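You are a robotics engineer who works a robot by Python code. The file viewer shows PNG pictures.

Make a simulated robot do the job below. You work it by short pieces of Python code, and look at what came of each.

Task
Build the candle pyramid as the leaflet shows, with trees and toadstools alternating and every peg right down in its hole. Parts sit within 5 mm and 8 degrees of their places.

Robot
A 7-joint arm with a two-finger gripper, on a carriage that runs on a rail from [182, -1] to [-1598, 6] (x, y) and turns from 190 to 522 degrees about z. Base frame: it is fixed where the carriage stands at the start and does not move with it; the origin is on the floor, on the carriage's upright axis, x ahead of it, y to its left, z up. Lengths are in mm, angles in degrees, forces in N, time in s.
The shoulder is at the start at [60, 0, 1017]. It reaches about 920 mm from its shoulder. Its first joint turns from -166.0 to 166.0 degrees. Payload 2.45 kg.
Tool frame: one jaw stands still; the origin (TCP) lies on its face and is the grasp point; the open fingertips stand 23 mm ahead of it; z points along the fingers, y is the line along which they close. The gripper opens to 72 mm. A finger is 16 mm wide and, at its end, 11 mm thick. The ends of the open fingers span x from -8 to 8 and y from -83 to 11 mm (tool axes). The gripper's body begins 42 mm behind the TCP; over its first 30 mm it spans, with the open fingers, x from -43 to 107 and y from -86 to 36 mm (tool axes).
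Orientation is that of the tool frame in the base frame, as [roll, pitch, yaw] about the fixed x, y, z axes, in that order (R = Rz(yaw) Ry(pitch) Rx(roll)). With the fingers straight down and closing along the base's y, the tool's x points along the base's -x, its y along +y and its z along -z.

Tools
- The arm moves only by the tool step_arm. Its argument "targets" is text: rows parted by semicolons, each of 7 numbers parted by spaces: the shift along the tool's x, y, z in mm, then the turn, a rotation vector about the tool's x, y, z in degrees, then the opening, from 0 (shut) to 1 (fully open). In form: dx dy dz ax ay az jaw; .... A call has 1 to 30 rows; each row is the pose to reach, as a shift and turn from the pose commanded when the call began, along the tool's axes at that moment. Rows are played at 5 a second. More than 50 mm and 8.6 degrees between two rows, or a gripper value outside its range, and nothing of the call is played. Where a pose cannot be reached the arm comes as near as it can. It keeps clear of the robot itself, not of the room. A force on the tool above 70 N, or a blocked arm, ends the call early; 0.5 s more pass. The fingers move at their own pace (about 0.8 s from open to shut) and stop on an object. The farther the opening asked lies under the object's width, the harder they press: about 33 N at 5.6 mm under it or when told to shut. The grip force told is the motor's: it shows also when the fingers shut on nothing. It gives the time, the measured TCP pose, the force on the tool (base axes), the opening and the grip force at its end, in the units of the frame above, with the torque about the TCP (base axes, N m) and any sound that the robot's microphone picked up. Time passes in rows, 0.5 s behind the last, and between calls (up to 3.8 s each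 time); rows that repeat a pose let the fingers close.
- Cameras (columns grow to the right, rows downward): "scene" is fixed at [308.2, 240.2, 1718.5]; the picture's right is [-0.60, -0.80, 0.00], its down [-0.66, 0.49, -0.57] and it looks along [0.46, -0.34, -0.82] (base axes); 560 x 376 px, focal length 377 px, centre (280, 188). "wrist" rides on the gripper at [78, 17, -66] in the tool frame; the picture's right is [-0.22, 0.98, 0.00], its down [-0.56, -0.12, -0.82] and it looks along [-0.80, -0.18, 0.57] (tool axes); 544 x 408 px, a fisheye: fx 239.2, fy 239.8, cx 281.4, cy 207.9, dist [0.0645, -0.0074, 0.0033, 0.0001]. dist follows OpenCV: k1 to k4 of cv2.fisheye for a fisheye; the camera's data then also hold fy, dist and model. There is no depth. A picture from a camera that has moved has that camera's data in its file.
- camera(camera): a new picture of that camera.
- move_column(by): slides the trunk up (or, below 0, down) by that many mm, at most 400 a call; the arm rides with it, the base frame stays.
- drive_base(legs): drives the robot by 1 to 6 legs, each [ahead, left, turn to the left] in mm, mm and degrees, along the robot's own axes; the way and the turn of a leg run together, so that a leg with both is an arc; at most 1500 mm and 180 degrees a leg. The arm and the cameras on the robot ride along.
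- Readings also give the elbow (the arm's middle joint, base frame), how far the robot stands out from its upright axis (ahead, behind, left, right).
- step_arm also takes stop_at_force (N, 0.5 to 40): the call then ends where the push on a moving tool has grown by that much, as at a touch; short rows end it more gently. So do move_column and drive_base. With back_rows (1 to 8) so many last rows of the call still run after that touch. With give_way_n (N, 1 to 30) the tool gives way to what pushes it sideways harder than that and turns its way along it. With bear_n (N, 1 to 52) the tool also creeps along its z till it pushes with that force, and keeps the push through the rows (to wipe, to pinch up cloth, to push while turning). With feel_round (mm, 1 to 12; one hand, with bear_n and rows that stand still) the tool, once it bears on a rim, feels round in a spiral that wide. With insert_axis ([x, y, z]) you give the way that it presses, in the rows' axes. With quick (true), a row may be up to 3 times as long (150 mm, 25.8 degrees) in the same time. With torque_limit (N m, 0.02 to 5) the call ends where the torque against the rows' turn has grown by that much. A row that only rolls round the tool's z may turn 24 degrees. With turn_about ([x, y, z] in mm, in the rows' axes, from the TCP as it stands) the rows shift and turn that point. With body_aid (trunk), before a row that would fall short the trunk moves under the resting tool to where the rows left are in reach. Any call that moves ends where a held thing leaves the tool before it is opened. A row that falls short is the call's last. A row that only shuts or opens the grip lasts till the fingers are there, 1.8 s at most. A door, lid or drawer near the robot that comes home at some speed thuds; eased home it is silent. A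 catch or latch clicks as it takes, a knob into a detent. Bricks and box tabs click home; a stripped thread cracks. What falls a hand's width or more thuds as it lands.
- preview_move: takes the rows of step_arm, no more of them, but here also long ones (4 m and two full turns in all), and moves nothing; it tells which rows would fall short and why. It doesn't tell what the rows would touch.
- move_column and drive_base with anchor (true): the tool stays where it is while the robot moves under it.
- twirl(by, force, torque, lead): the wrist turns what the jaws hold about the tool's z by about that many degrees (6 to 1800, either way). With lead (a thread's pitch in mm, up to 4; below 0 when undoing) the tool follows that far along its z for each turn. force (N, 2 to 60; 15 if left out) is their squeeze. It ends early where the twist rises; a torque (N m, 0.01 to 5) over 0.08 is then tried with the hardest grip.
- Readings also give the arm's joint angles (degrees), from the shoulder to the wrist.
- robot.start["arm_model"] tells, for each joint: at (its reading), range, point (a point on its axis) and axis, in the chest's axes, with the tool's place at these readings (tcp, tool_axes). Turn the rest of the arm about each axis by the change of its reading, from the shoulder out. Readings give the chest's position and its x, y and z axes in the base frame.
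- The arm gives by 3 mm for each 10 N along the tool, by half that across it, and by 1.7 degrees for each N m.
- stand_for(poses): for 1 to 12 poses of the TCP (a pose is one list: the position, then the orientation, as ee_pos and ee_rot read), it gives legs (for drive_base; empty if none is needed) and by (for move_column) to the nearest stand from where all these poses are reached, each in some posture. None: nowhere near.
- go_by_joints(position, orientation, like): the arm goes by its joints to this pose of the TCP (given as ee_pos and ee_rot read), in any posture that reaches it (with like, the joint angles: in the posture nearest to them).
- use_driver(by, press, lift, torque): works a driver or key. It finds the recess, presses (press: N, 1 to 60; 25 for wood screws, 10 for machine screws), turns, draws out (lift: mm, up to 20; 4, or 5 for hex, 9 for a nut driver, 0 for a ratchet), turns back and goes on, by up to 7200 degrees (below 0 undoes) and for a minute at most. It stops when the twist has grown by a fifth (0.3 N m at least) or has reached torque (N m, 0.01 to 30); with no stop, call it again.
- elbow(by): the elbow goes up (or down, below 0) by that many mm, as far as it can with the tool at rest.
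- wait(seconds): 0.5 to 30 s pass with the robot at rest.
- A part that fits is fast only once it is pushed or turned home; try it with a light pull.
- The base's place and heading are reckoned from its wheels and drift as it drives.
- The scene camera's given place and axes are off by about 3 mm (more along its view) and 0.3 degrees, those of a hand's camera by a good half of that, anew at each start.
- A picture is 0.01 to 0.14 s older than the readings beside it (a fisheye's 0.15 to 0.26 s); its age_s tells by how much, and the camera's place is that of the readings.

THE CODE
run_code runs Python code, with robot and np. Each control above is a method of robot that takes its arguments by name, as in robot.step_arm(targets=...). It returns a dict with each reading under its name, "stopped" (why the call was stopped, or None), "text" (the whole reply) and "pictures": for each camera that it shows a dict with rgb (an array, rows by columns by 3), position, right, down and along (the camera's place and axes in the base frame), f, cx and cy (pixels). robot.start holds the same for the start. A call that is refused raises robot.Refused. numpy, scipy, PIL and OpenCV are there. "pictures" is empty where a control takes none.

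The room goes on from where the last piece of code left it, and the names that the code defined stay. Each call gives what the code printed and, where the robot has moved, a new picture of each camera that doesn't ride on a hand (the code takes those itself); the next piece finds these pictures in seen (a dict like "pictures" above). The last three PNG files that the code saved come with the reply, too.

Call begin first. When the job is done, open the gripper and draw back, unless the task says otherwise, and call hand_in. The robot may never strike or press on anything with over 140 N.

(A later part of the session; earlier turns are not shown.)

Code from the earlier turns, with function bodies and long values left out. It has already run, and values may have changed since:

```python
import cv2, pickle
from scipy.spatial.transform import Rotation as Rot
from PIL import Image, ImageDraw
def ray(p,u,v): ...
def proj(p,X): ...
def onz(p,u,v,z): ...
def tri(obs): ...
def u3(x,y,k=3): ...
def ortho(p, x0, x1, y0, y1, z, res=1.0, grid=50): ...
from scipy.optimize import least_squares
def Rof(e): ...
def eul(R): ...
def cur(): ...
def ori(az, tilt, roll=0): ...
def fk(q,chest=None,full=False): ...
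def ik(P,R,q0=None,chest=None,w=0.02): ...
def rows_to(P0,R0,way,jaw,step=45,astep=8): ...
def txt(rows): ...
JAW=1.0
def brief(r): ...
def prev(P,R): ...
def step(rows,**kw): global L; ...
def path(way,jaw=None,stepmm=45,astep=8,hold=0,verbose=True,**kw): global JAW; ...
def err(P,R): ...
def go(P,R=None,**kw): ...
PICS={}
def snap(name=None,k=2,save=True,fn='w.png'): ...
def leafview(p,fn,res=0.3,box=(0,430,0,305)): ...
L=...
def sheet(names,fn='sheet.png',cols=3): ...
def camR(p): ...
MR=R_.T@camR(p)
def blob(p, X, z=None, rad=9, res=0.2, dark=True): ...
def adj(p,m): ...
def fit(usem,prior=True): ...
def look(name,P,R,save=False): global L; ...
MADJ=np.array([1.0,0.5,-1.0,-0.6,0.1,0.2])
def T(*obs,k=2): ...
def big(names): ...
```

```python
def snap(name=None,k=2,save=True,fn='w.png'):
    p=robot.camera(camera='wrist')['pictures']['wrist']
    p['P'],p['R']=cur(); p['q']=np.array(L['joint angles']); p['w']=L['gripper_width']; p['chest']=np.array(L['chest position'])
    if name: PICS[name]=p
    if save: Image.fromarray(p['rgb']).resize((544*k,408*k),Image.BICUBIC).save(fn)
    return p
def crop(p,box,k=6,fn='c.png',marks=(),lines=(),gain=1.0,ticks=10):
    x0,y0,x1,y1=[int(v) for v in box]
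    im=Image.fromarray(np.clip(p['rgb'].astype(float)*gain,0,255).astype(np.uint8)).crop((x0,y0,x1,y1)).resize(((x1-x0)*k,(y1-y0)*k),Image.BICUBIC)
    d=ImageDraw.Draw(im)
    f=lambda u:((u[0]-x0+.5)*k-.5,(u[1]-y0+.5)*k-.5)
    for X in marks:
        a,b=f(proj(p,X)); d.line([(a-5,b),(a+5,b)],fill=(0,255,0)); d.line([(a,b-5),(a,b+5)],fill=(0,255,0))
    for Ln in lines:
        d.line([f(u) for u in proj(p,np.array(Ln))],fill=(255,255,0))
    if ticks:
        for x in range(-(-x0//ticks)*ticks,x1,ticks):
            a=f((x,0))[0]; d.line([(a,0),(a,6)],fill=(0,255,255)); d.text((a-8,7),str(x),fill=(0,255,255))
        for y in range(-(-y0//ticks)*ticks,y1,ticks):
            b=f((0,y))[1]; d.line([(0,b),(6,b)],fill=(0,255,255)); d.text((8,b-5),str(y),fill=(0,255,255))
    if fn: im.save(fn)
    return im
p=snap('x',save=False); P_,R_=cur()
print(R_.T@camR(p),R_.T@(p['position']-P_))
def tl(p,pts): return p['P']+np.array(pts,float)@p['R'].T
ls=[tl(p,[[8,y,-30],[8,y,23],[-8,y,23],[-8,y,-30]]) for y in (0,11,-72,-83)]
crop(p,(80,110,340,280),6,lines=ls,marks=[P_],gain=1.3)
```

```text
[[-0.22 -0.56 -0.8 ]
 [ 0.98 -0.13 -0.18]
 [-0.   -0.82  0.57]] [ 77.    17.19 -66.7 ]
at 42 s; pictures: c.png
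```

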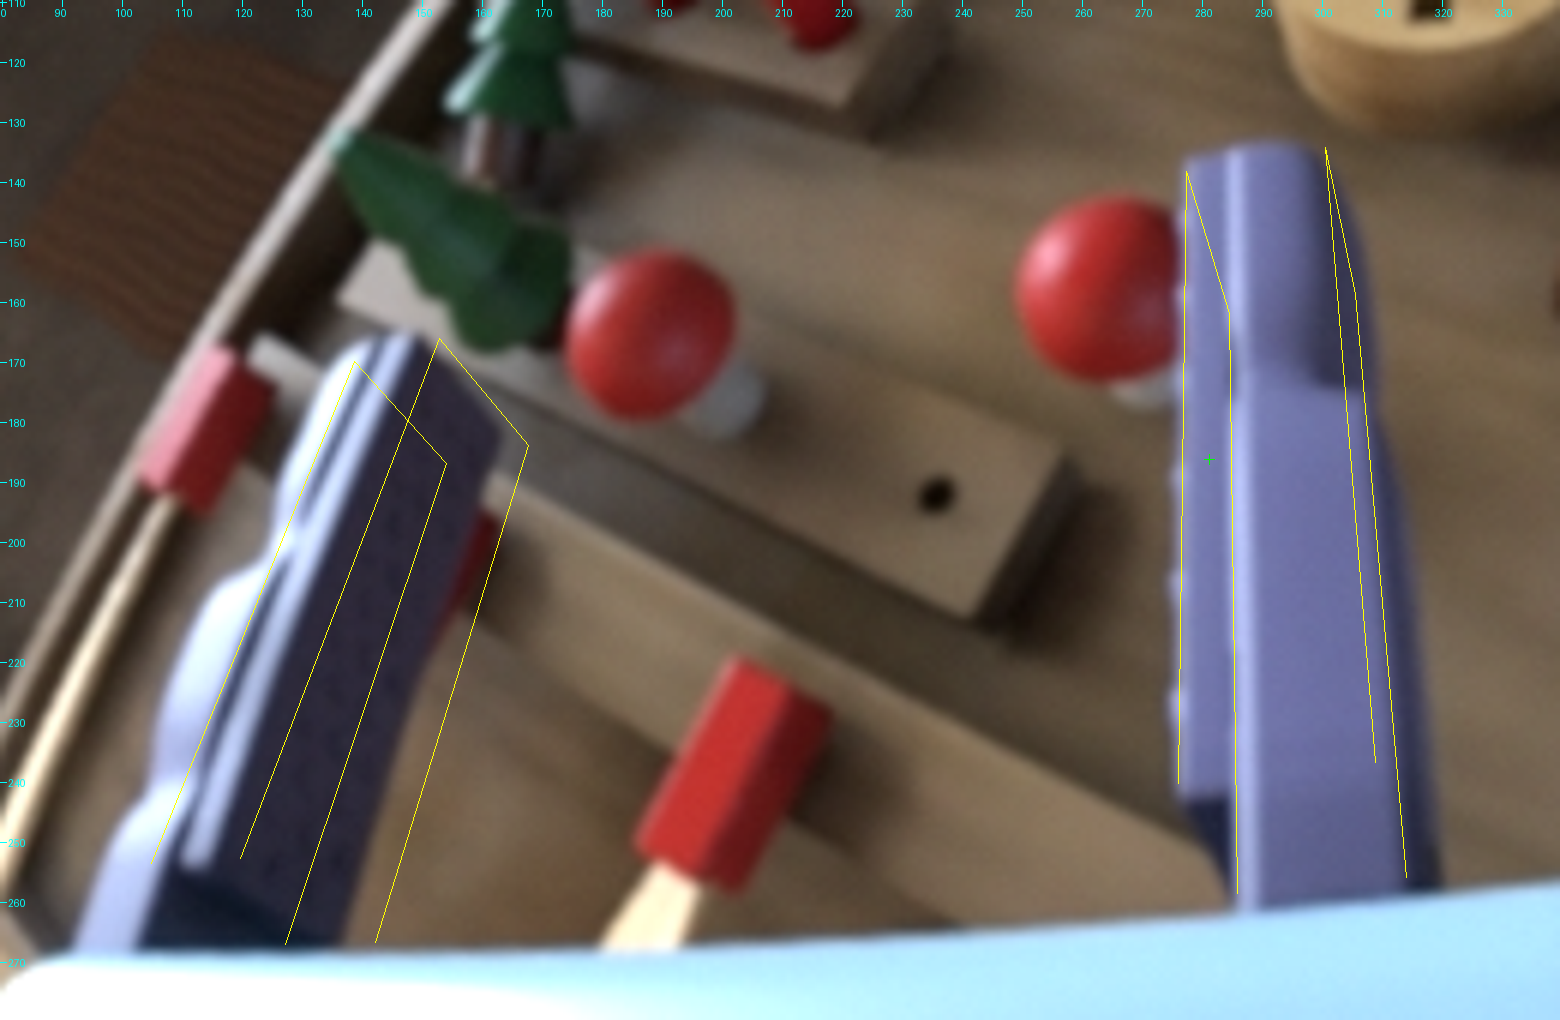

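```python
go([760,-150,1000],ori(0,55))
go([680,-380,1000],ori(-35,40))
Pn=np.array([720,-430,960.]);Rn=ori(-40,15,180)
q,e=ik(Pn,Rn,[15,50,0,80,0,40,0]);print(q,e)
print(prev(Pn,Rn))
print(L['joint angles'])
```

```text
pos [760.2, -153.1, 998.0] rot [180.0, -55.3, 0.0] F [-1.3, -0.4, -0.1] M [0.01, 0.03, -0.03] w 72.1 gf 0.1 stop None
pos [680.8, -380.4, 999.8] rot [179.9, -39.9, -34.9] F [-0.6, 0.4, 0.5] M [0.0, 0.04, -0.01] w 72.1 gf 0.0 stop None
[ 19.11  42.39  -2.05  82.91  -9.79  46.23 -13.76] 0.0029450804453085163
every row is in reach
[-21.7, 41.0, -59.6, 112.6, -71.7, -40.7, -75.0]
at 45 s; pictures: scene
```

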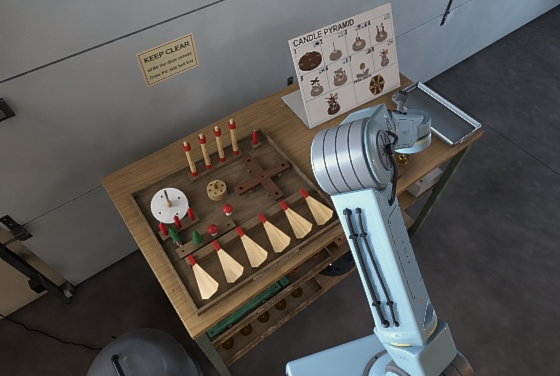

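```python
def gj(P,R,like):
    global L
    L=robot.go_by_joints(position=[float(v) for v in P],orientation=[float(v) for v in eul(R)],like=[float(v) for v in like]); brief(L); print(L['joint angles'],L['elbow'])
Pn=np.array([720,-430,1000.])
gj(Pn,Rn,ik(Pn,Rn,q)[0])
views=[([760,-470,900],ori(-40,0,180)),([790,-490,870],ori(-40,15,180)),([780,-450,860],ori(-70,20,180)),([760,-490,860],ori(0,20,180)),([740,-470,880],ori(-40,10,130)),([760,-440,880],ori(-40,10,230)),([740,-470,880],ori(-40,10,270)),([760,-470,1000],ori(-40,0,180)),([720,-430,850],ori(-40,10,180))]
for i,(P,R) in enumerate(views):
    p=look('n%d'%i,P,R)
    if p: print('   ',p['R'].T@(p['position']-p['P']),np.degrees(Rot.from_matrix(p['R'].T@camR(p)@MR.T).as_rotvec()),p['chest'])
sheet([n for n in PICS if n[0]=='n'])
```

```text
pos [719.0, -429.5, 1001.4] rot [-179.9, 14.9, 140.0] F [0.4, 0.2, 0.0] M [-0.03, 0.05, -0.04] w 72.1 gf 0.0 stop None
[17.8, 40.0, -4.1, 80.0, -10.3, 52.8, -16.3] [463.5, -200.0, 1304.5]
n0 [528.9, -258.3, 1166.2] [18.7, 63.0, -5.0, 49.3, -17.9, 79.9, -25.1] (array([-1.5, -0.6, -0.2]), array([0.12, 0.29, 0.1 ])) 
    [ 77.58  17.51 -65.68] [ 0.08 -0.16 -0.05] [ 175.4   -1.  1017.8]
n1 [525.3, -260.7, 1165.3] [19.2, 63.2, -3.0, 55.6, -10.5, 54.3, -16.7] (array([0.5, 0.6, 1.5]), array([-0.28, -0.03, -0.15])) 
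    [ 79.21  18.01 -66.06] [ 0.07 -0.03 -0.01] [ 175.4   -1.  1017.8]
n2 [560.4, -192.2, 1194.6] [5.8, 59.5, -19.0, 69.8, -3.7, 41.3, 21.4] (array([-0.4,  1.6,  0.6]), array([ 0.44, -0.04, -0.03])) 
    [ 76.73  18.2  -67.65] [ 0.01 -0.11 -0.01] [ 175.4   -1.  1017.8]
n3 [459.6, -322.6, 1177.1] [34.9, 61.8, 20.3, 64.6, -17.5, 48.0, -56.2] (array([ 0.4, -2.6, -0.7]), array([-0.09,  0.  ,  0.27])) 
    [ 77.21  16.82 -67.02] [-0.15 -0.17 -0.01] [ 175.4   -1.  1017.8]
n4 [481.3, -281.5, 1208.6] [27.9, 56.8, 12.0, 68.4, -27.6, 53.9, -58.0] (array([-0.6,  1.3, -0.2]), array([-0.09, -0.03, -0.28])) 
    [ 77.78  17.05 -65.79] [-0.1  -0.04 -0.  ] [ 175.4   -1.  1017.8]
n5 [533.0, -220.8, 1211.5] [13.1, 56.0, -10.8, 70.0, -2.0, 52.5, 30.6] (array([1.1, 1.1, 0.9]), array([ 0.19, -0.19,  0.09])) 
    [ 79.25  17.99 -66.58] [-0.05  0.05 -0.  ] [ 176.    -1.6 1016.9]
n6 [533.6, -224.9, 1206.7] [12.0, 57.4, -19.7, 69.2, 9.2, 54.9, 59.4] (array([ 0.7, -1. ,  1.4]), array([-0.4 ,  0.46,  0.  ])) 
    [ 78.07  17.99 -66.87] [ 0.01 -0.31 -0.06] [ 176.    -1.6 1016.9]
n7 [516.3, -255.8, 1188.3] [19.2, 59.5, -3.9, 38.7, -27.2, 98.6, -31.5] (array([-3.2,  0.7, -0.2]), array([ 0.25, -0.47,  0.1 ])) 
    [ 79.92  19.38 -66.89] [-0.03 -0.17 -0.02] [ 176.    -1.6 1016.9]
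n8 [499.1, -246.3, 1232.7] [20.3, 52.9, 0.0, 81.7, -9.8, 41.2, -11.3] (array([-1.3, -1.1, -2.1]), array([-0.44,  0.24,  0.01])) 
    [ 79.4   17.53 -68.12] [ 0.08 -0.11  0.  ] [ 176.1   -1.6 1016.9]
at 70 s; pictures: scene, sheet.png
```

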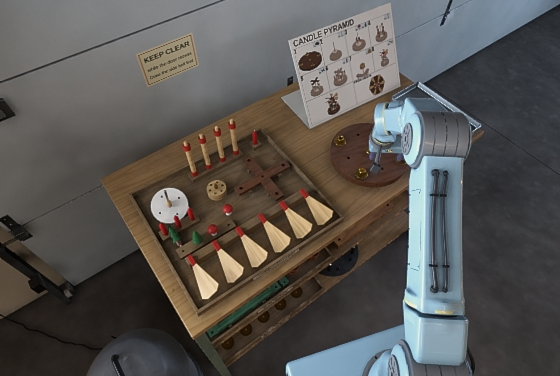

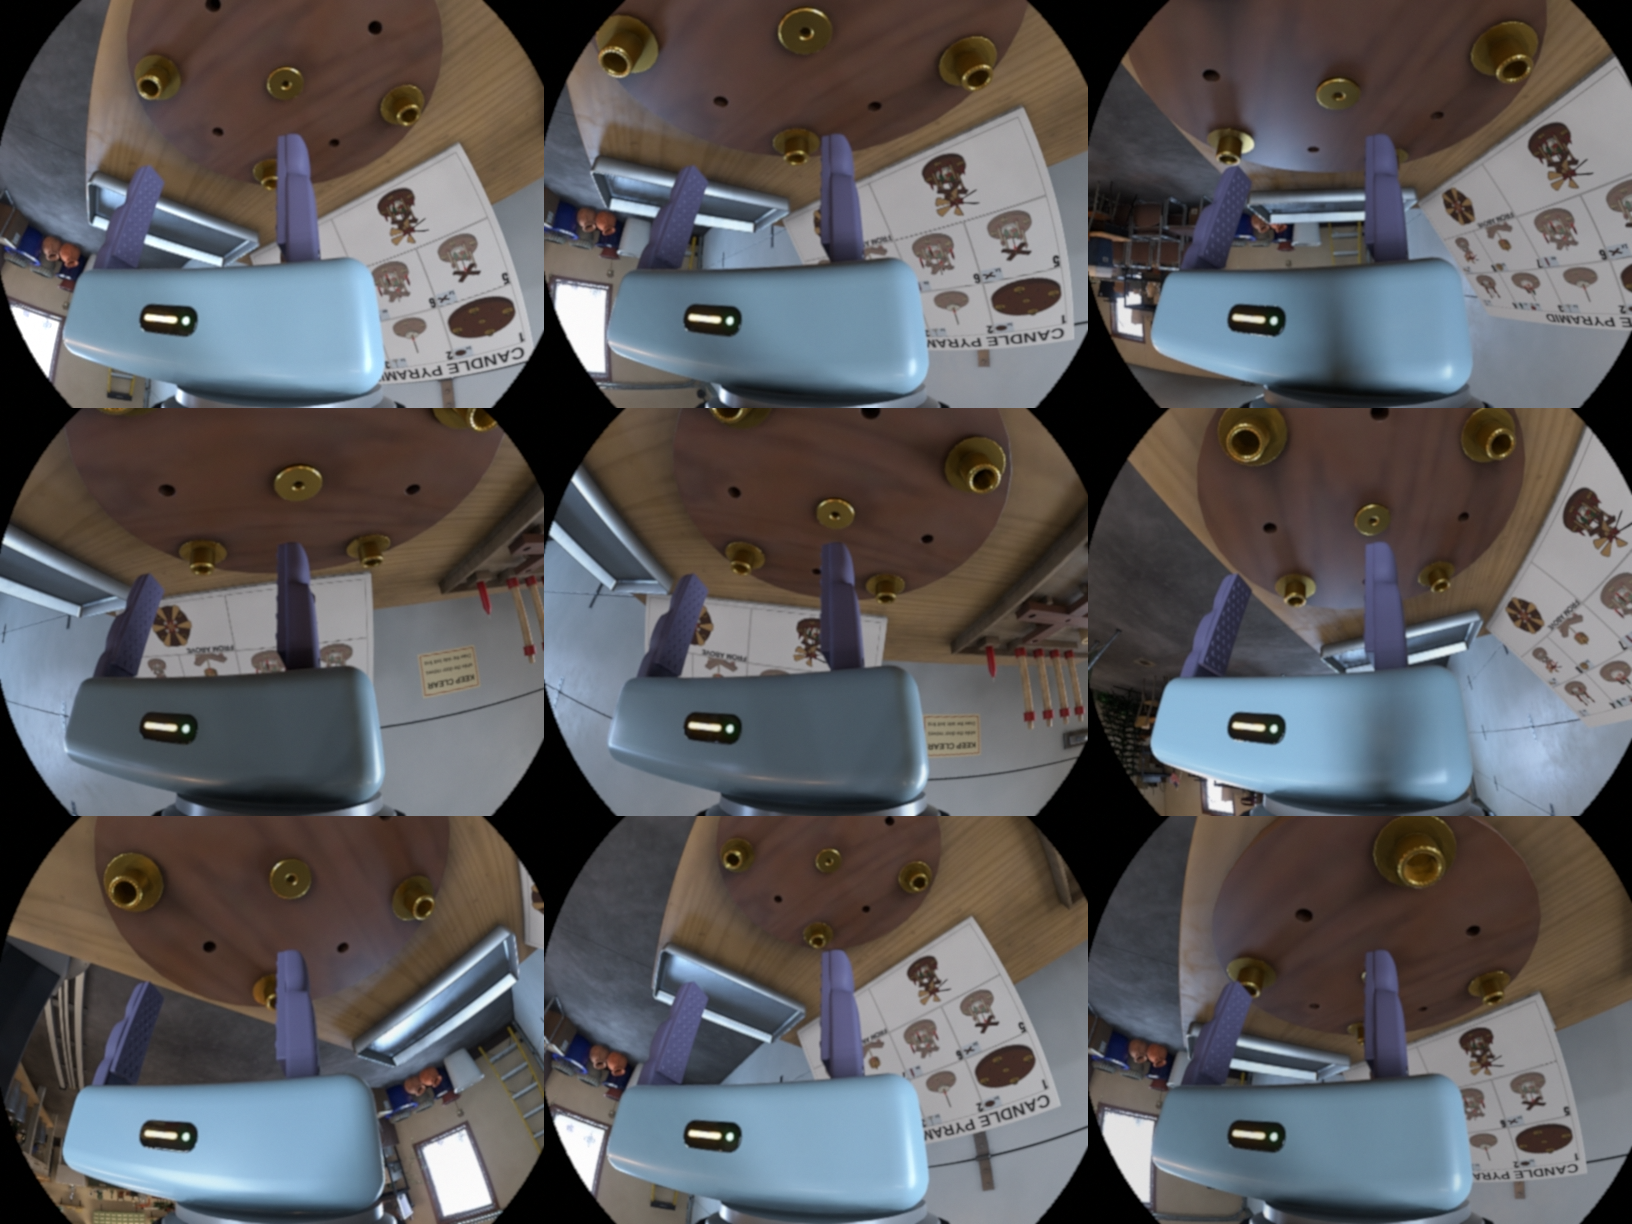

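```python
def holes(b): 
    return np.array([[b[0]+b[4]*np.cos(np.radians(b[3]+90*j)),b[1]+b[4]*np.sin(np.radians(b[3]+90*j)),b[2]] for j in range(4)])
B0=np.array([768,-472.5,788,-15,79.5])
def visible(p,X,margin=8):
    u,v=proj(p,X)
    if v<margin or v>250 or np.hypot(u-281,v-208)>265: return False
    if v>133-margin and 274-margin<u<322+margin: return False
    if v>163-margin and 90<u<165+margin: return False
    return True
OBS=[]
import warnings; warnings.filterwarnings('ignore')
for n in ['b%d'%i for i in range(8)]+['n%d'%i for i in range(9)]+['t0','t1']:
    p=PICS[n]
    for j,h in enumerate(holes(B0)):
        if not visible(p,h): continue
        uv,X,d,cn=blob(p,h)
        ok=cn<0.6 and 8.3<d<11
        print(n,j,X[:2]-h[:2],round(d,1),round(cn,2),ok)
        if ok: OBS.append((n,j,uv))
def fitb(OBS,pri=(1/2.,1/0.3),noise=None,getp=lambda n:PICS[n]):
    names=sorted(set(o[0] for o in OBS))
    def f(x):
        H=holes(x[6:11]); e=x[11:].reshape(-1,6)
        ps={n:adj(getp(n),x[:6]+(e[i] if noise else 0)) for i,n in enumerate(names)}
        res=[(proj(ps[n],H[j])-uv)/0.25 for n,j,uv in OBS]
        return np.r_[np.ravel(res),x[:3]*pri[0],x[3:6]*pri[1],(e/np.array([noise[0]]*3+[noise[1]]*3)).ravel() if noise else []]
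    s=least_squares(f,np.r_[np.zeros(6),B0,np.zeros(6*len(names)) if noise else []])
    print(s.x[:6],s.x[6:11],np.sqrt(np.mean(s.fun[:2*len(OBS)]**2))*.25,s.cost)
    return s,names
s,_=fitb(OBS)
s,names=fitb(OBS,noise=(0.9,0.12))
for n,e in zip(names,s.x[11:].reshape(-1,6)): print(n,e)
```

```text
b0 0 [1.43 1.37] 9.7 0.08 True
b0 1 [ 2.95 -0.13] 9.9 0.09 True
b0 2 [4.4  0.18] 9.8 0.03 True
b0 3 [3.47 2.19] 9.7 0.06 True
b1 0 [ 4.44 -0.86] 9.8 0.11 True
b1 1 [ 5.19 -1.88] 9.9 0.09 True
b1 2 [ 6.13 -1.42] 9.7 0.05 True
b1 3 [ 5.33 -0.34] 9.6 0.05 True
b2 0 [ 2.26 -2.19] 9.7 0.07 True
b2 2 [ 4.48 -2.8 ] 9.7 0.05 True
b2 3 [ 3.39 -1.55] 9.6 0.08 True
b3 0 [3.29 1.09] 9.9 0.08 True
b3 2 [4.81 0.49] 9.8 0.05 True
b4 0 [ 4.14 -0.29] 9.1 0.19 True
b4 1 [ 4.36 -1.29] 9.8 0.09 True
b4 2 [ 4.77 -1.2 ] 9.9 0.03 True
b4 3 [4.47 0.04] 9.3 0.17 True
b5 0 [ 2.7  -0.33] 10.1 0.05 True
b5 1 [ 3.4  -0.81] 10.0 0.06 True
b5 3 [3.38 0.03] 9.9 0.03 True
b6 0 [ 1.04 -2.83] 9.5 0.11 True
b6 2 [ 3.58 -3.48] 9.7 0.04 True
b7 0 [ 4.65 -1.73] 9.5 0.06 True
b7 1 [ 5.75 -2.93] 9.6 0.09 True
b7 2 [ 6.91 -2.25] 9.4 0.07 True
b7 3 [ 5.86 -1.  ] 9.2 0.06 True
n0 0 [-2.5   1.69] 9.1 0.18 True
n0 1 [-1.01 -0.77] 9.8 0.06 True
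n0 3 [-0.29  2.73] 9.4 0.19 True
n1 0 [-4.29  3.14] 8.9 0.16 True
n1 3 [-0.96  4.7 ] 9.5 0.2 True
n2 0 [-0.1   1.83] 9.1 0.37 True
n2 2 [3.3 0.3] 9.4 0.12 True
n2 3 [1.98 2.8 ] 9.8 0.27 True
n3 1 [-0.69 -2.68] 9.6 0.12 True
n3 3 [-0.18  0.79] 9.3 0.14 True
n4 1 [-1.03 -4.03] 9.5 0.09 True
n4 3 [-0.31 -0.08] 9.3 0.14 True
n5 0 [-0.29  4.2 ] 9.0 0.23 True
n5 2 [3.   2.79] 9.3 0.1 True
n6 2 [4.27 0.02] 9.5 0.06 True
n6 3 [3.27 1.84] 9.8 0.15 True
n7 0 [-2.94  2.55] 9.2 0.15 True
n7 3 [-0.91  3.66] 9.3 0.18 True
n8 0 [-1.35  1.51] 8.8 0.43 True
n8 1 [-0.18  0.01] 9.4 0.1 True
n8 2 [1.07 0.81] 9.4 0.12 True
n8 3 [-0.26  2.07] 9.9 0.5 True
t0 0 [ 2.05 -0.83] 8.9 0.28 True
t0 1 [ 2.9  -2.11] 9.3 0.18 True
t0 2 [ 3.69 -1.55] 9.2 0.22 True
t0 3 [ 3.   -0.51] 9.3 0.26 True
t1 1 [ 3.12 -2.98] 9.5 0.26 True
t1 2 [ 4.69 -3.02] 9.9 0.33 True
[ 1.02  0.65  1.01 -0.31  0.06 -0.09] [ 769.78 -472.71  788.27  -14.84   78.  ] 0.9466524069675203 775.1813928995801
[ 0.55  1.67  1.31 -0.06  0.14 -0.  ] [ 769.73 -472.74  788.39  -14.93   78.07] 0.10951283499630997 28.268118574317743
b0 [ 0.47 -0.99 -1.52  0.16  0.04  0.04]
b1 [ 0.56  0.81  0.12 -0.06  0.05 -0.03]
b2 [-0.23  0.44 -0.32 -0.05 -0.   -0.01]
b3 [ 0.24 -0.26  0.03  0.02  0.01  0.02]
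b4 [-0.02 -0.37 -0.2   0.07  0.06  0.04]
b5 [-0.04 -0.46  0.44  0.03  0.01 -0.07]
b6 [-0.34  0.78 -0.52 -0.02 -0.03 -0.01]
b7 [ 0.4   1.09  0.77 -0.11  0.05 -0.03]
n0 [ 0.07  0.28 -0.42 -0.02  0.01  0.01]
n1 [ 0.31  1.13  0.66 -0.08 -0.    0.05]
n2 [-0.77 -0.69 -0.89  0.01 -0.08  0.06]
n3 [ 0.25 -0.56 -0.03  0.03  0.04 -0.04]
n4 [ 0.64  0.27 -0.68  0.    0.07 -0.03]
n5 [ 0.11  0.32  0.75 -0.05 -0.03  0.07]
n6 [-0.86 -0.56 -0.49  0.04 -0.05 -0.02]
n7 [-0.1   0.67  0.43 -0.08 -0.01 -0.  ]
n8 [-0.38 -0.75  1.24 -0.    0.03 -0.03]
t0 [ 0.17 -0.78  0.5   0.05 -0.05 -0.06]
t1 [-0.38 -0.03  0.39  0.03 -0.1   0.04]
at 70 s; pictures: none, as the robot has not moved
```

```python
BASE=s.x[6:11].copy(); MADJ=s.x[:6].copy()
go([760,-470,890],ori(-40,0,180)); H=holes(BASE)
def rep():
    p=snap(save=False); q=dict(p)
    uv=[blob(adj(p,MADJ),H[j])[0] for j in (0,1,3)]
    print(np.array(L['ee_pos']),np.array(L['ee_rot']),p['position'],fk(L['joint angles'])[0],np.ravel(uv))
for i in range(2):
    L=robot.wait(seconds=0.5); rep()
for i in range(2):
    step([[0,0,0,0,0,0,1]]); rep()
for d in ([5,0,0],[0,5,0],[0,0,5],[-5,0,0],[0,-5,0],[0,0,-5]):
    step([[*d,0,0,0,1],[0,0,0,0,0,0,1],[0,0,0,0,0,0,1]]); L=robot.wait(seconds=0.5); rep()
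```

```text
pos [760.4, -470.0, 887.9] rot [-179.7, 0.3, 140.0] F [-0.2, -0.1, -0.1] M [0.02, 0.01, -0.02] w 72.1 gf 0.1 stop None
[ 760.4 -470.2  887.6] [-179.8    0.5  140. ] [ 710.4 -406.4  954.6] [ 759.77 -471.14  888.59] [337.64 150.7  382.39  33.09 217.67 139.14]
[ 760.4 -470.2  887.6] [-179.8    0.5  140. ] [ 710.4 -406.4  954.6] [ 759.77 -471.14  888.59] [337.57 150.68 382.32  33.07 217.61 139.08]
[ 760.4 -470.2  887.6] [-179.8    0.5  140. ] [ 710.4 -406.4  954.6] [ 759.77 -471.14  888.59] [337.63 150.7  382.37  33.05 217.6  139.11]
[ 760.4 -470.2  887.6] [-179.8    0.5  140. ] [ 710.4 -406.4  954.6] [ 759.77 -471.14  888.59] [337.57 150.68 382.33  33.05 217.62 139.09]
[ 759.3 -469.3  888.4] [-179.8    0.5  140. ] [ 711.5 -406.6  954.6] [ 759.07 -470.83  889.49] [337.92 151.19 382.41  34.61 218.45 139.81]
[ 759.1 -469.5  888.3] [-179.8    0.5  140. ] [ 711.3 -406.8  954.5] [ 758.69 -470.53  888.94] [338.23 151.19 382.9   34.58 218.74 139.8 ]
[ 758.6 -470.1  889.5] [-179.8    0.5  140. ] [ 710.6 -406.8  955. ] [ 759.56 -470.99  889.25] [337.85 150.26 382.5   33.07 218.26 138.78]
[ 759.4 -468.6  888.3] [-179.8    0.5  140. ] [ 709.3 -405.1  955.3] [ 758.47 -470.37  889.6 ] [338.17 151.22 382.72  34.94 218.89 139.87]
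[ 758.1 -470.3  887.8] [-179.8    0.5  140. ] [ 707.5 -405.7  954.8] [ 757.06 -470.88  889.84] [339.38 151.8  384.24  36.07 220.45 140.3 ]
[ 756.5 -469.7  889.4] [-179.8    0.5  140. ] [ 708.9 -404.5  957.4] [ 757.85 -469.96  889.84] [338.32 151.52 382.7   35.95 219.75 140.13]
at 79 s; pictures: scene
```

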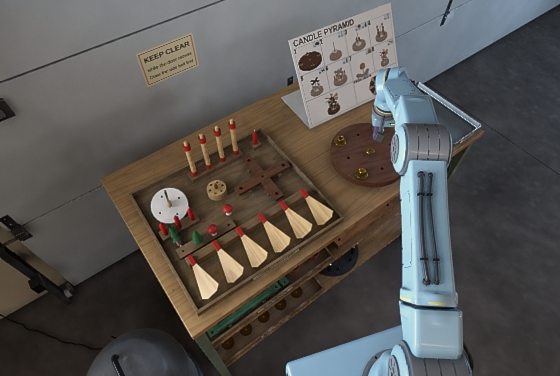

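```python
sm=[p for p in PICS.values() if 'P' in p]
MT=np.mean([p['R'].T@(p['position']-p['P']) for p in sm],0)
MR=Rot.from_matrix([p['R'].T@camR(p) for p in sm]).mean().as_matrix()
print(MT,MR)
def fuse(p):
    # camera with fused pose and calibrated mount; tool pose that belongs to it in 'TP','TR'
    q=dict(p); C=camR(p); u,_,vt=np.linalg.svd(C); C=u@vt
    R=C@MR.T; P=p['position']-R@MT
    if 'P' in p:
        R=Rot.from_matrix([R,p['R']]).mean().as_matrix(); P=(P+p['P'])/2
    return withtool(q,P,R)
def withtool(p,P,R):
    q=dict(p); q['position']=P+R@MT; q['right'],q['down'],q['along']=(R@MR).T
    q=adj(q,MADJ); q['TP']=P;q['TR']=R
    return q
MADJ0=MADJ.copy(); MADJ=np.zeros(6)
s,names=fitb(OBS,noise=(0.55,0.1),getp=lambda n:fuse(PICS[n]))
MADJ=s.x[:6].copy(); BASE=s.x[6:11].copy()
print(np.std(s.x[11:].reshape(-1,6),0))
def F(n): return fuse(PICS[n])
def T(*obs,k=1):
    return tri([(F(n),*u3(u,v,k)) for n,u,v in obs])
def basis(n):
    n=np.array(n,float)/np.linalg.norm(n); a=np.array([1.,0,0]) if abs(n[0])<.9 else np.array([0,1.,0])
    a=a-n*(a@n);a/=np.linalg.norm(a); return a,np.cross(n,a),n
def blob(p,X,rad=9,res=0.2,n=(0,0,1),ch=None):
    X=np.array(X,float); e1,e2,_=basis(n)
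    G=p['rgb'].astype(np.float32).sum(2) if ch is None else ch(p['rgb'].astype(np.float32))
    for it in range(4):
        a=np.arange(-rad,rad+res/2,res);A,B=np.meshgrid(a,a,indexing='ij')
        Q=X+A[...,None]*e1+B[...,None]*e2
        uv=proj(p,Q).astype(np.float32)
        g=cv2.remap(G,uv[...,0],uv[...,1],cv2.INTER_LINEAR)
        rr=np.hypot(A,B); bg=np.median(g[(rr>rad*.85)&(rr<rad)]); lo=np.percentile(g[rr<rad],5)
        w=np.clip((bg-(bg-lo)*0.3-g)/((bg-lo)*0.4+1e-6),0,1)*(rr<rad)+1e-12
        X=X+(w*A).sum()/w.sum()*e1+(w*B).sum()/w.sum()*e2
    return proj(p,X),X,2*np.sqrt(w.sum()*res*res/np.pi),lo/(bg+1e-6)
dh=[T(('t3',845,75),('t5',676,121),k=3),T(('t3',927,134),('t4',991,70),('t5',724,179),k=3),T(('t3',845,222),('t4',934,183),('t5',643,260),k=3),T(('t3',768,160),('t4',812,134),('t5',601,198),k=3)]
print(dh)
nn=np.array([-73,11.7,166.6]);nn/=np.linalg.norm(nn)
DH=[]
for X,_ in dh:
    o=[]
    for n in ['t0','t1','t2','t3','t4','t5']:
        uv,Y,d,cn=blob(F(n),X,6,n=nn)
        if cn<0.65 and 4<d<8: o.append((F(n),*uv))
        print(n,round(d,1),round(cn,2),end='; ')
    print(); print(tri(o)); DH.append(tri(o)[0])
DH=np.array(DH); dc=DH.mean(0); nn=np.cross(DH[0]-DH[2],DH[3]-DH[1]);nn/=np.linalg.norm(nn)
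print(dc,nn,np.linalg.norm(DH-dc,axis=1))
top=T(('t0',2,500),('t1',7,391),('t2',308,108),k=2);print(top,(top[0]-dc)/np.linalg.norm(top[0]-dc),np.linalg.norm(top[0]-dc))
```

```text
[ 78.22  17.77 -66.74] [[-0.22 -0.56 -0.8 ]
 [ 0.98 -0.13 -0.18]
 [-0.   -0.82  0.57]]
[ 0.57  1.56  1.45 -0.06  0.14 -0.  ] [ 769.77 -472.77  788.31  -14.94   78.04] 0.12045957680070078 36.826262572784906
[0.31 0.44 0.44 0.07 0.05 0.04]
[(array([995.22, 156.93, 813.35]), [0.11, 0.11]), (array([966.78, 116.04, 804.79]), [0.72, 0.43, 0.49]), (array([930.75, 143.81, 787.86]), [0.72, 0.54, 0.65]), (array([956.76, 183.27, 798.09]), [0.7, 0.35, 0.4])]
t0 7.1 0.71; t1 6.5 0.56; t2 6.1 0.44; t3 6.2 0.41; t4 9.3 0.66; t5 6.6 0.48; 
(array([992.84, 155.26, 814.75]), [0.28, 0.59, 0.91, 0.6])
t0 6.6 0.73; t1 6.4 0.56; t2 6.0 0.43; t3 6.3 0.4; t4 6.2 0.37; t5 6.2 0.45; 
(array([966.08, 115.76, 804.86]), [0.06, 0.48, 0.91, 0.19, 0.45])
t0 6.8 0.72; t1 6.5 0.59; t2 6.2 0.44; t3 6.7 0.58; t4 6.1 0.34; t5 6.3 0.46; 
(array([930.89, 142.49, 787.88]), [0.59, 0.78, 3.19, 1.42, 0.74])
t0 6.2 0.94; t1 8.1 0.9; t2 6.2 0.45; t3 6.2 0.4; t4 6.1 0.3; t5 6.5 0.52; 
(array([957.22, 183.21, 797.79]), [0.62, 1.0, 0.1, 0.61])
[961.76 149.18 801.32] [-0.4   0.04  0.91] [34.4  33.88 34.32 34.51]
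(array([884.32, 156.08, 972.58]), [1.18, 0.93, 0.42]) [-0.41  0.04  0.91] 188.08194054420136
at 79 s; pictures: none, as the robot has not moved
```

```python
ax=(top[0]-dc)/np.linalg.norm(top[0]-dc); RT=top[0].copy()
Rg=ori(np.degrees(np.arctan2(-ax[1],-ax[0])),np.degrees(np.arccos(ax[2])),180); print(Rg[:,2],ax)
path([([720,-430,1060],ori(-35,15,180)),([780,-50,1080],ori(-10,24,180))])
p=look('s0',RT+ax*60+Rg[:,1]*30,Rg)
p=look('s1',RT+ax*45-Rg[:,1]*10-Rg[:,0]*10,Rg)
def circ(c,r,n=(0,0,1),k=40):
    e1,e2,_=basis(n); t=np.linspace(0,2*np.pi,k+1)
    return np.array(c)+r*(np.cos(t)[:,None]*e1+np.sin(t)[:,None]*e2)
def seg(a,b,k=10): return np.linspace(a,b,k)
for i in range(2):
    crop(F('s%d'%i),(150,0,400,200),5,'t%d.png'%i,marks=[RT,*DH],lines=[seg(dc,RT)])
```

```text
[ 0.41 -0.04 -0.91] [-0.41  0.04  0.91]
pos [780.3, -50.5, 1081.0] rot [179.8, 23.7, 169.8] F [-0.1, -1.0, 0.5] M [0.01, 0.01, -0.03] w 72.1 gf 0.1 stop None
s0 [506.2, 77.2, 1307.0] [-39.2, 39.9, 3.1, 76.8, -31.8, 50.0, 24.6] (array([0.48, 2.17, 1.21]), array([-0.02, -0.22, -0.29])) 
s1 [511.4, 56.4, 1304.6] [-34.6, 40.1, 3.9, 78.4, -30.1, 46.5, 22.2] (array([-1.13, -0.63,  1.79]), array([-0.26,  0.11,  0.18]))
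at 86 s; pictures: scene, t0.png, t1.png
```

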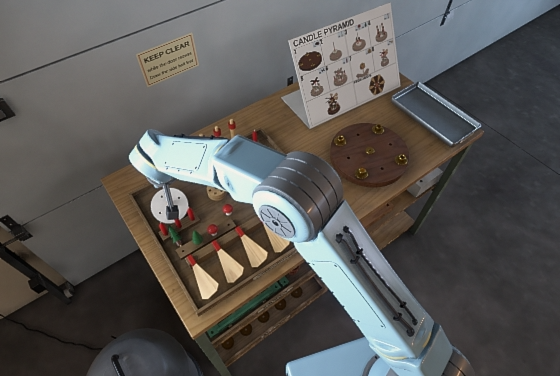

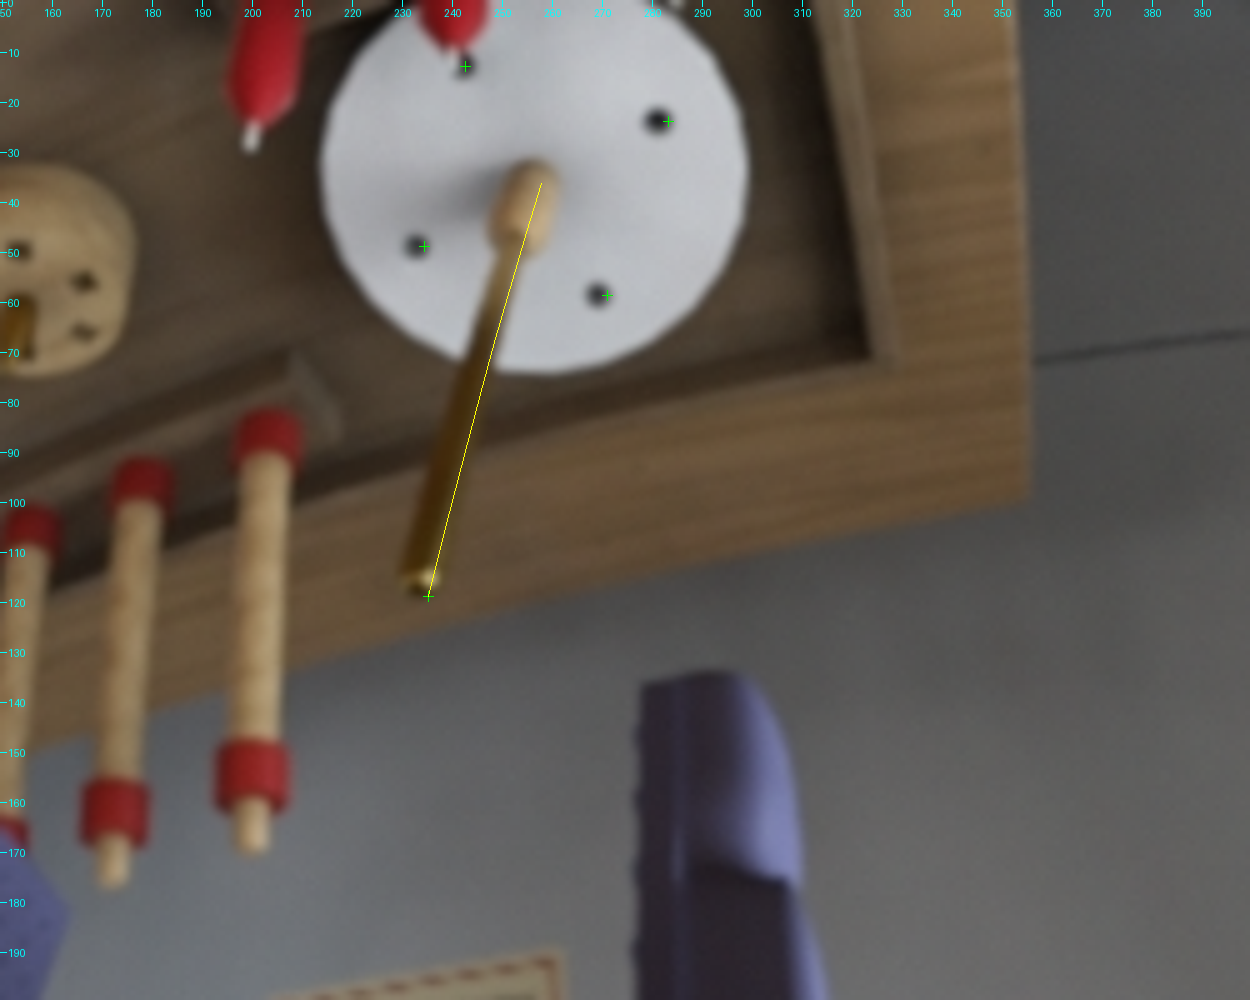

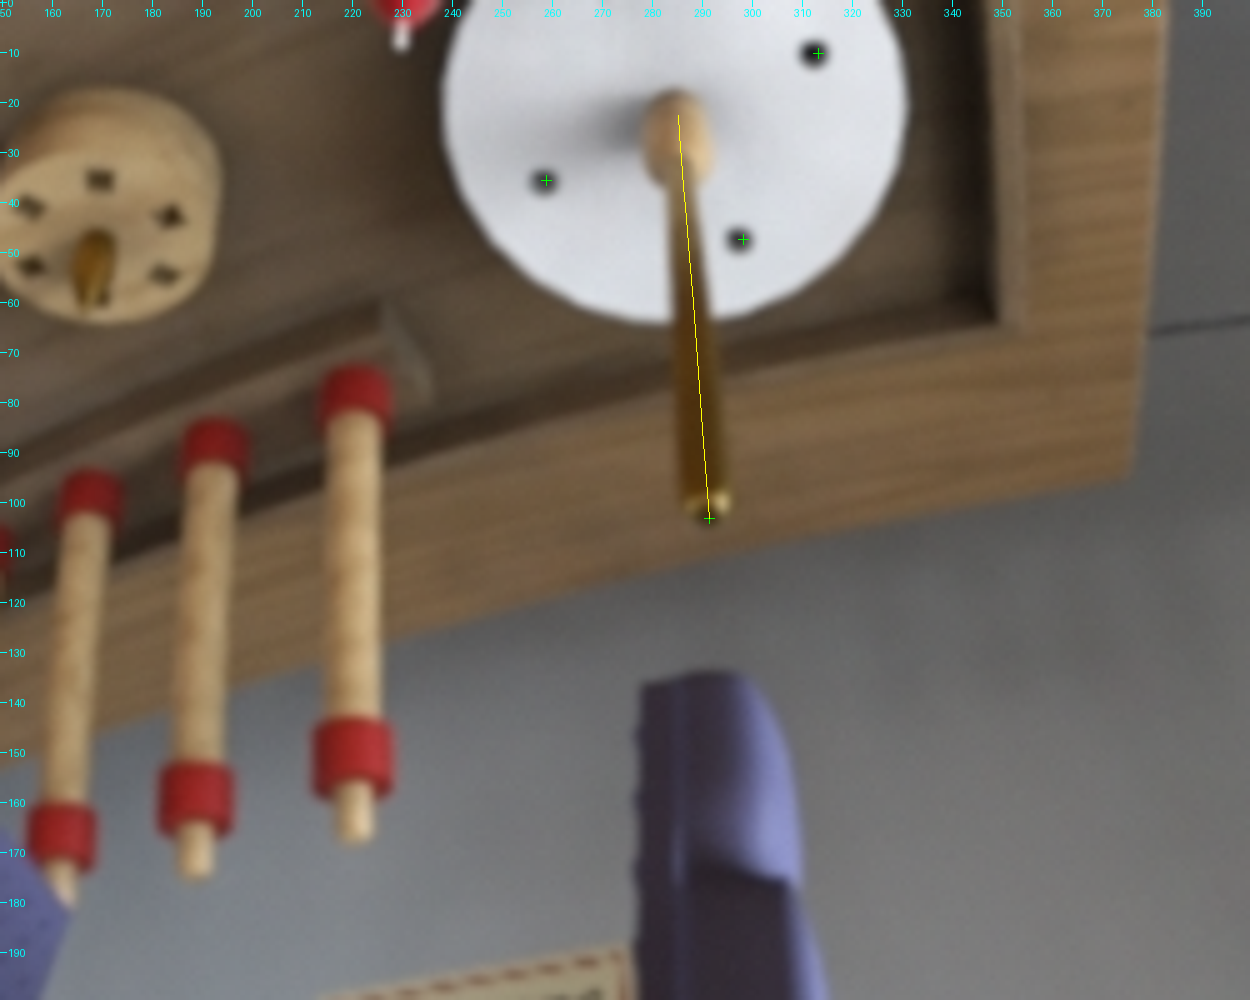

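```python
FUS=[None,None]
def cur():
    if FUS[0] is L: return FUS[1][0].copy(),FUS[1][1].copy()
    return np.array(L['ee_pos'],float),Rof(L['ee_rot'])
def snap(name=None,k=2,save=False,fn='w.png'):
    p=robot.camera(camera='wrist')['pictures']['wrist']
    p['P'],p['R']=np.array(L['ee_pos'],float),Rof(L['ee_rot']); p['q']=np.array(L['joint angles']); p['w']=L['gripper_width']; p['chest']=np.array(L['chest position'])
    if name: PICS[name]=p
    f=fuse(p); FUS[0]=L; FUS[1]=(f['TP'],f['TR'])
    if save: Image.fromarray(p['rgb']).resize((544*k,408*k),Image.BICUBIC).save(fn)
    return f
def wait(t=0.5):
    global L
    L=robot.wait(seconds=t); return L
def fine(P,R,tol=0.8,n=2,name=None,verbose=True):
    for i in range(n+1):
        wait(); f=snap(name); e,a=err(P,R)
        if (np.linalg.norm(e)<tol and np.linalg.norm(a)<0.4) or i==n: break
        go(P,R,verbose=False)
    if verbose: print('fine',i,e,a,'F',L['wrist_force'])
    return f
def jaw(mm,hold=1):
    global JAW
    JAW=float(np.clip(mm/72,0,1)); r=step([[0,0,0,0,0,0,JAW]]*hold); print('jaw',r['gripper_width'],r['grip_force'],'F',r['wrist_force'],r['stopped']); return r
def intool(f,X): return (np.array(X)-f['TP'])@f['TR']
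top=tri([(F('t0'),*u3(2,500,2)),(F('t1'),*u3(7,391,2)),(F('t2'),*u3(308,108,2)),(F('s0'),233.5,118),(F('s1'),290.6,103)]);print(top)
RT=top[0]
jaw(30)
Pg=RT-ax*22+Rg[:,1]*4.8
go(Pg+ax*55,Rg); f=fine(Pg+ax*55,Rg)
go(Pg,Rg,stop_at_force=4); f=fine(Pg,Rg,name='s2')
crop(f,(150,0,400,270),4,'t0.png',marks=[RT,*DH],lines=[seg(dc,RT)])
```

```text
(array([884.  , 155.63, 972.59]), [1.39, 0.75, 0.47, 0.78, 0.16])
jaw 30.3 0.1 F [0.1, 0.0, -0.2] None
pos [870.4, 162.6, 1003.7] rot [-179.7, 24.7, 175.2] F [0.2, 0.0, -0.4] M [0.02, -0.01, 0.02] w 30.3 gf 0.1 stop None
fine 1 [ 0.2   0.08 -0.46] [ 0.22  0.18 -0.1 ] F [-0.1, 0.6, -0.8]
pos [894.6, 158.5, 954.2] rot [179.9, 24.1, 175.0] F [-0.7, -0.4, 0.4] M [0.01, -0.01, 0.0] w 30.3 gf 0.1 stop None
fine 2 [-0.31 -1.18  1.08] [0.27 0.08 0.44] F [-0.1, 0.3, -0.1]
at 94 s; pictures: scene, t0.png
```

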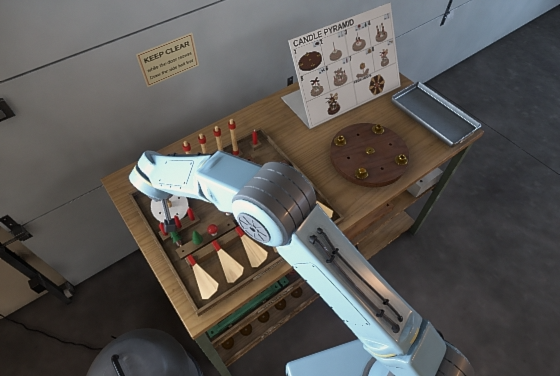

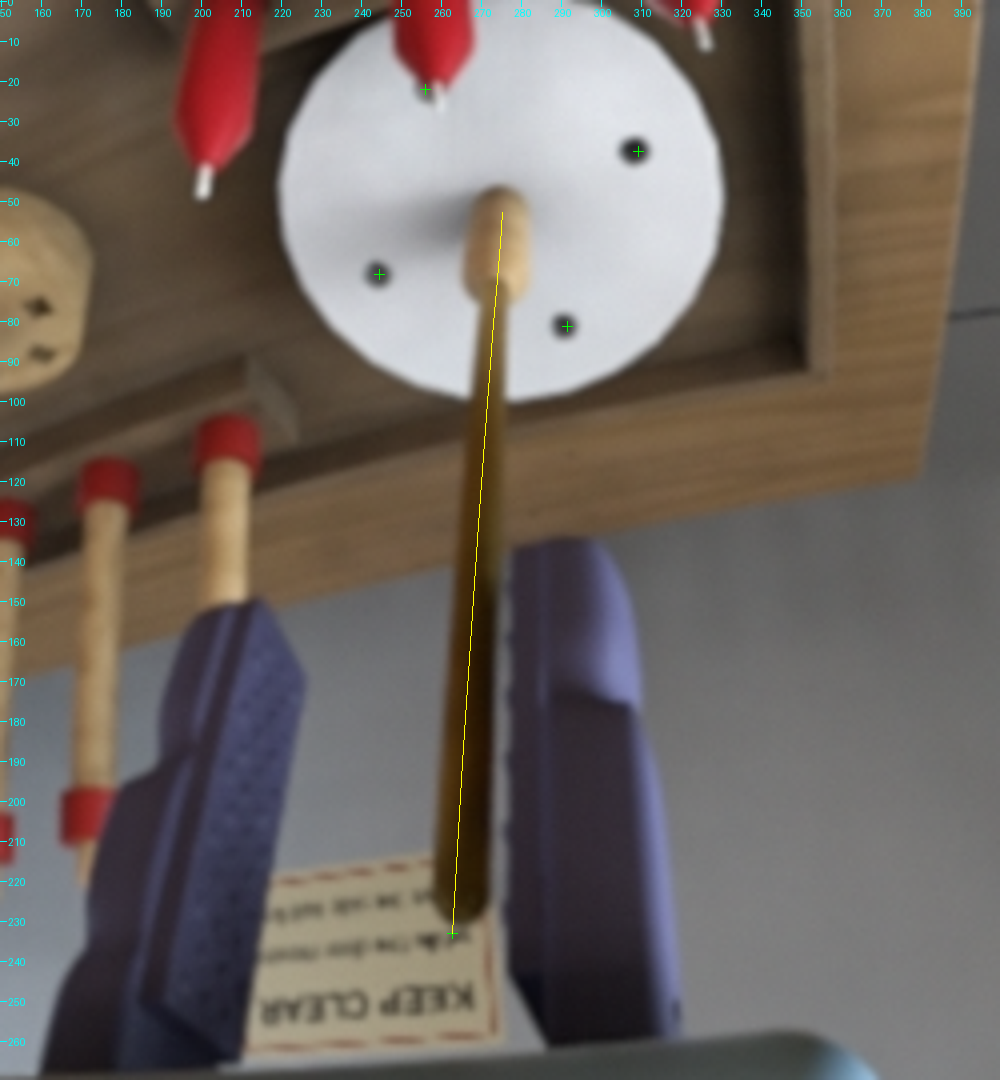

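```python
def rel(d,**kw):
    P,R=cur(); return go(P+np.array(d,float),R,**kw)
jaw(8); jaw(0,2)
f=snap('s3')
rel([2,0,12],stop_at_force=8); wait(1); print(L['wrist_force'],L['moment'])
f2=snap('s4')
a=crop(f,(190,0,350,250),4,None);b=crop(f2,(190,0,350,250),4,None)
def hcat(ims,fn='t0.png'):
    W=sum(i.width for i in ims);H=max(i.height for i in ims);o=Image.new('RGB',(W,H));x=0
    for i in ims:o.paste(i,(x,0));x+=i.width
    o.save(fn)
hcat([a,b])
```

```text
jaw 8.4 0.1 F [0.5, 0.0, 0.3] None
jaw 5.6 31.9 F [-0.1, -0.6, -0.5] None
pos [894.5, 160.1, 962.9] rot [179.9, 24.5, 174.4] F [-0.7, 0.7, -0.2] M [0.03, 0.08, 0.03] w 5.6 gf 31.9 stop None
[-0.3, -1.0, -0.9] [0.01, 0.06, -0.01]
at 98 s; pictures: scene, t0.png
```

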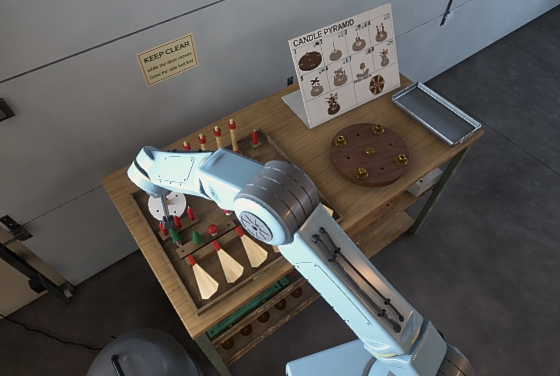

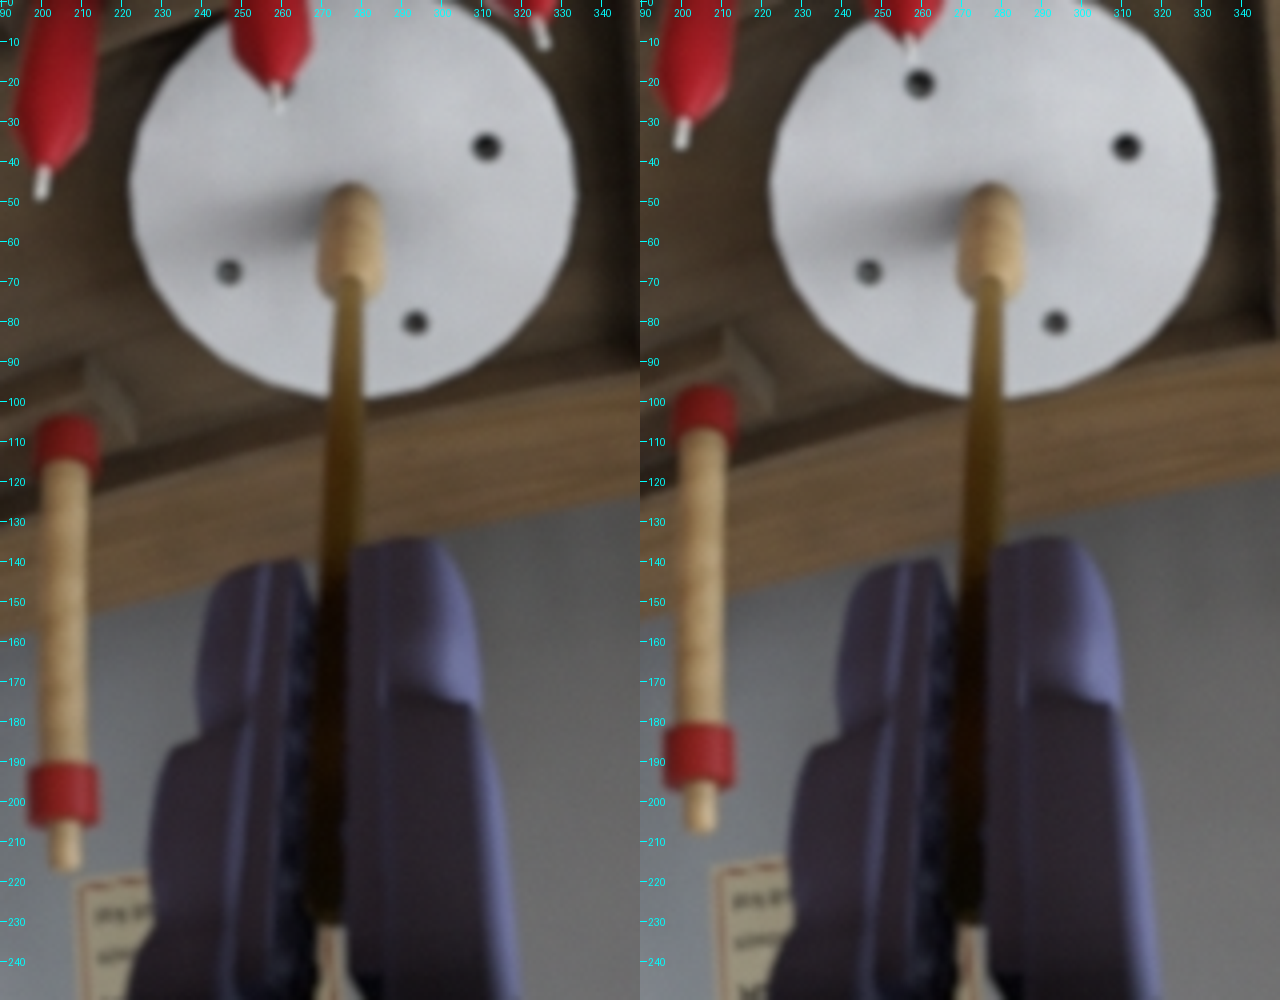

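```python
rel([4,0,30])
L=robot.move_column(by=80); brief(L); print(L['trunk travel left (down, up)'])
Rv=ori(-40,0,180)
way=[([800,110,1110],ori(-5,0,180)),([740,-200,1100],ori(-20,0,180)),([765,-468,1060],Rv)]
P0,R0=cur(); print(robot.preview_move(targets=txt(rows_to(P0,R0,[(np.array(a,float),b) for a,b in way],0,100,15)))['text'])
path(way,stepmm=30,astep=5); print(L['joint angles'],L['elbow'])
wait(); f=snap('s5')
crop(f,(120,0,440,250),4,'t0.png',marks=[*holes(BASE)])
```

```text
pos [897.8, 159.7, 993.7] rot [179.9, 24.5, 174.4] F [0.7, 0.6, -1.5] M [-0.01, 0.02, 0.0] w 5.6 gf 32.4 stop None
pos [898.8, 160.7, 1071.7] rot [179.9, 24.7, 174.3] F [0.2, 1.6, -1.0] M [0.01, 0.02, -0.01] w 5.6 gf 32.0 stop None
[-580.0, 10.0]
every row is in reach
pos [766.6, -470.6, 1062.7] rot [180.0, 0.2, 140.4] F [0.3, -0.2, -0.5] M [-0.04, -0.02, -0.04] w 5.6 gf 32.2 stop None
[19.5, 60.4, -2.9, 39.7, -26.2, 95.5, -30.3] [519.9, -260.1, 1264.2]
at 106 s; pictures: scene, t0.png
```

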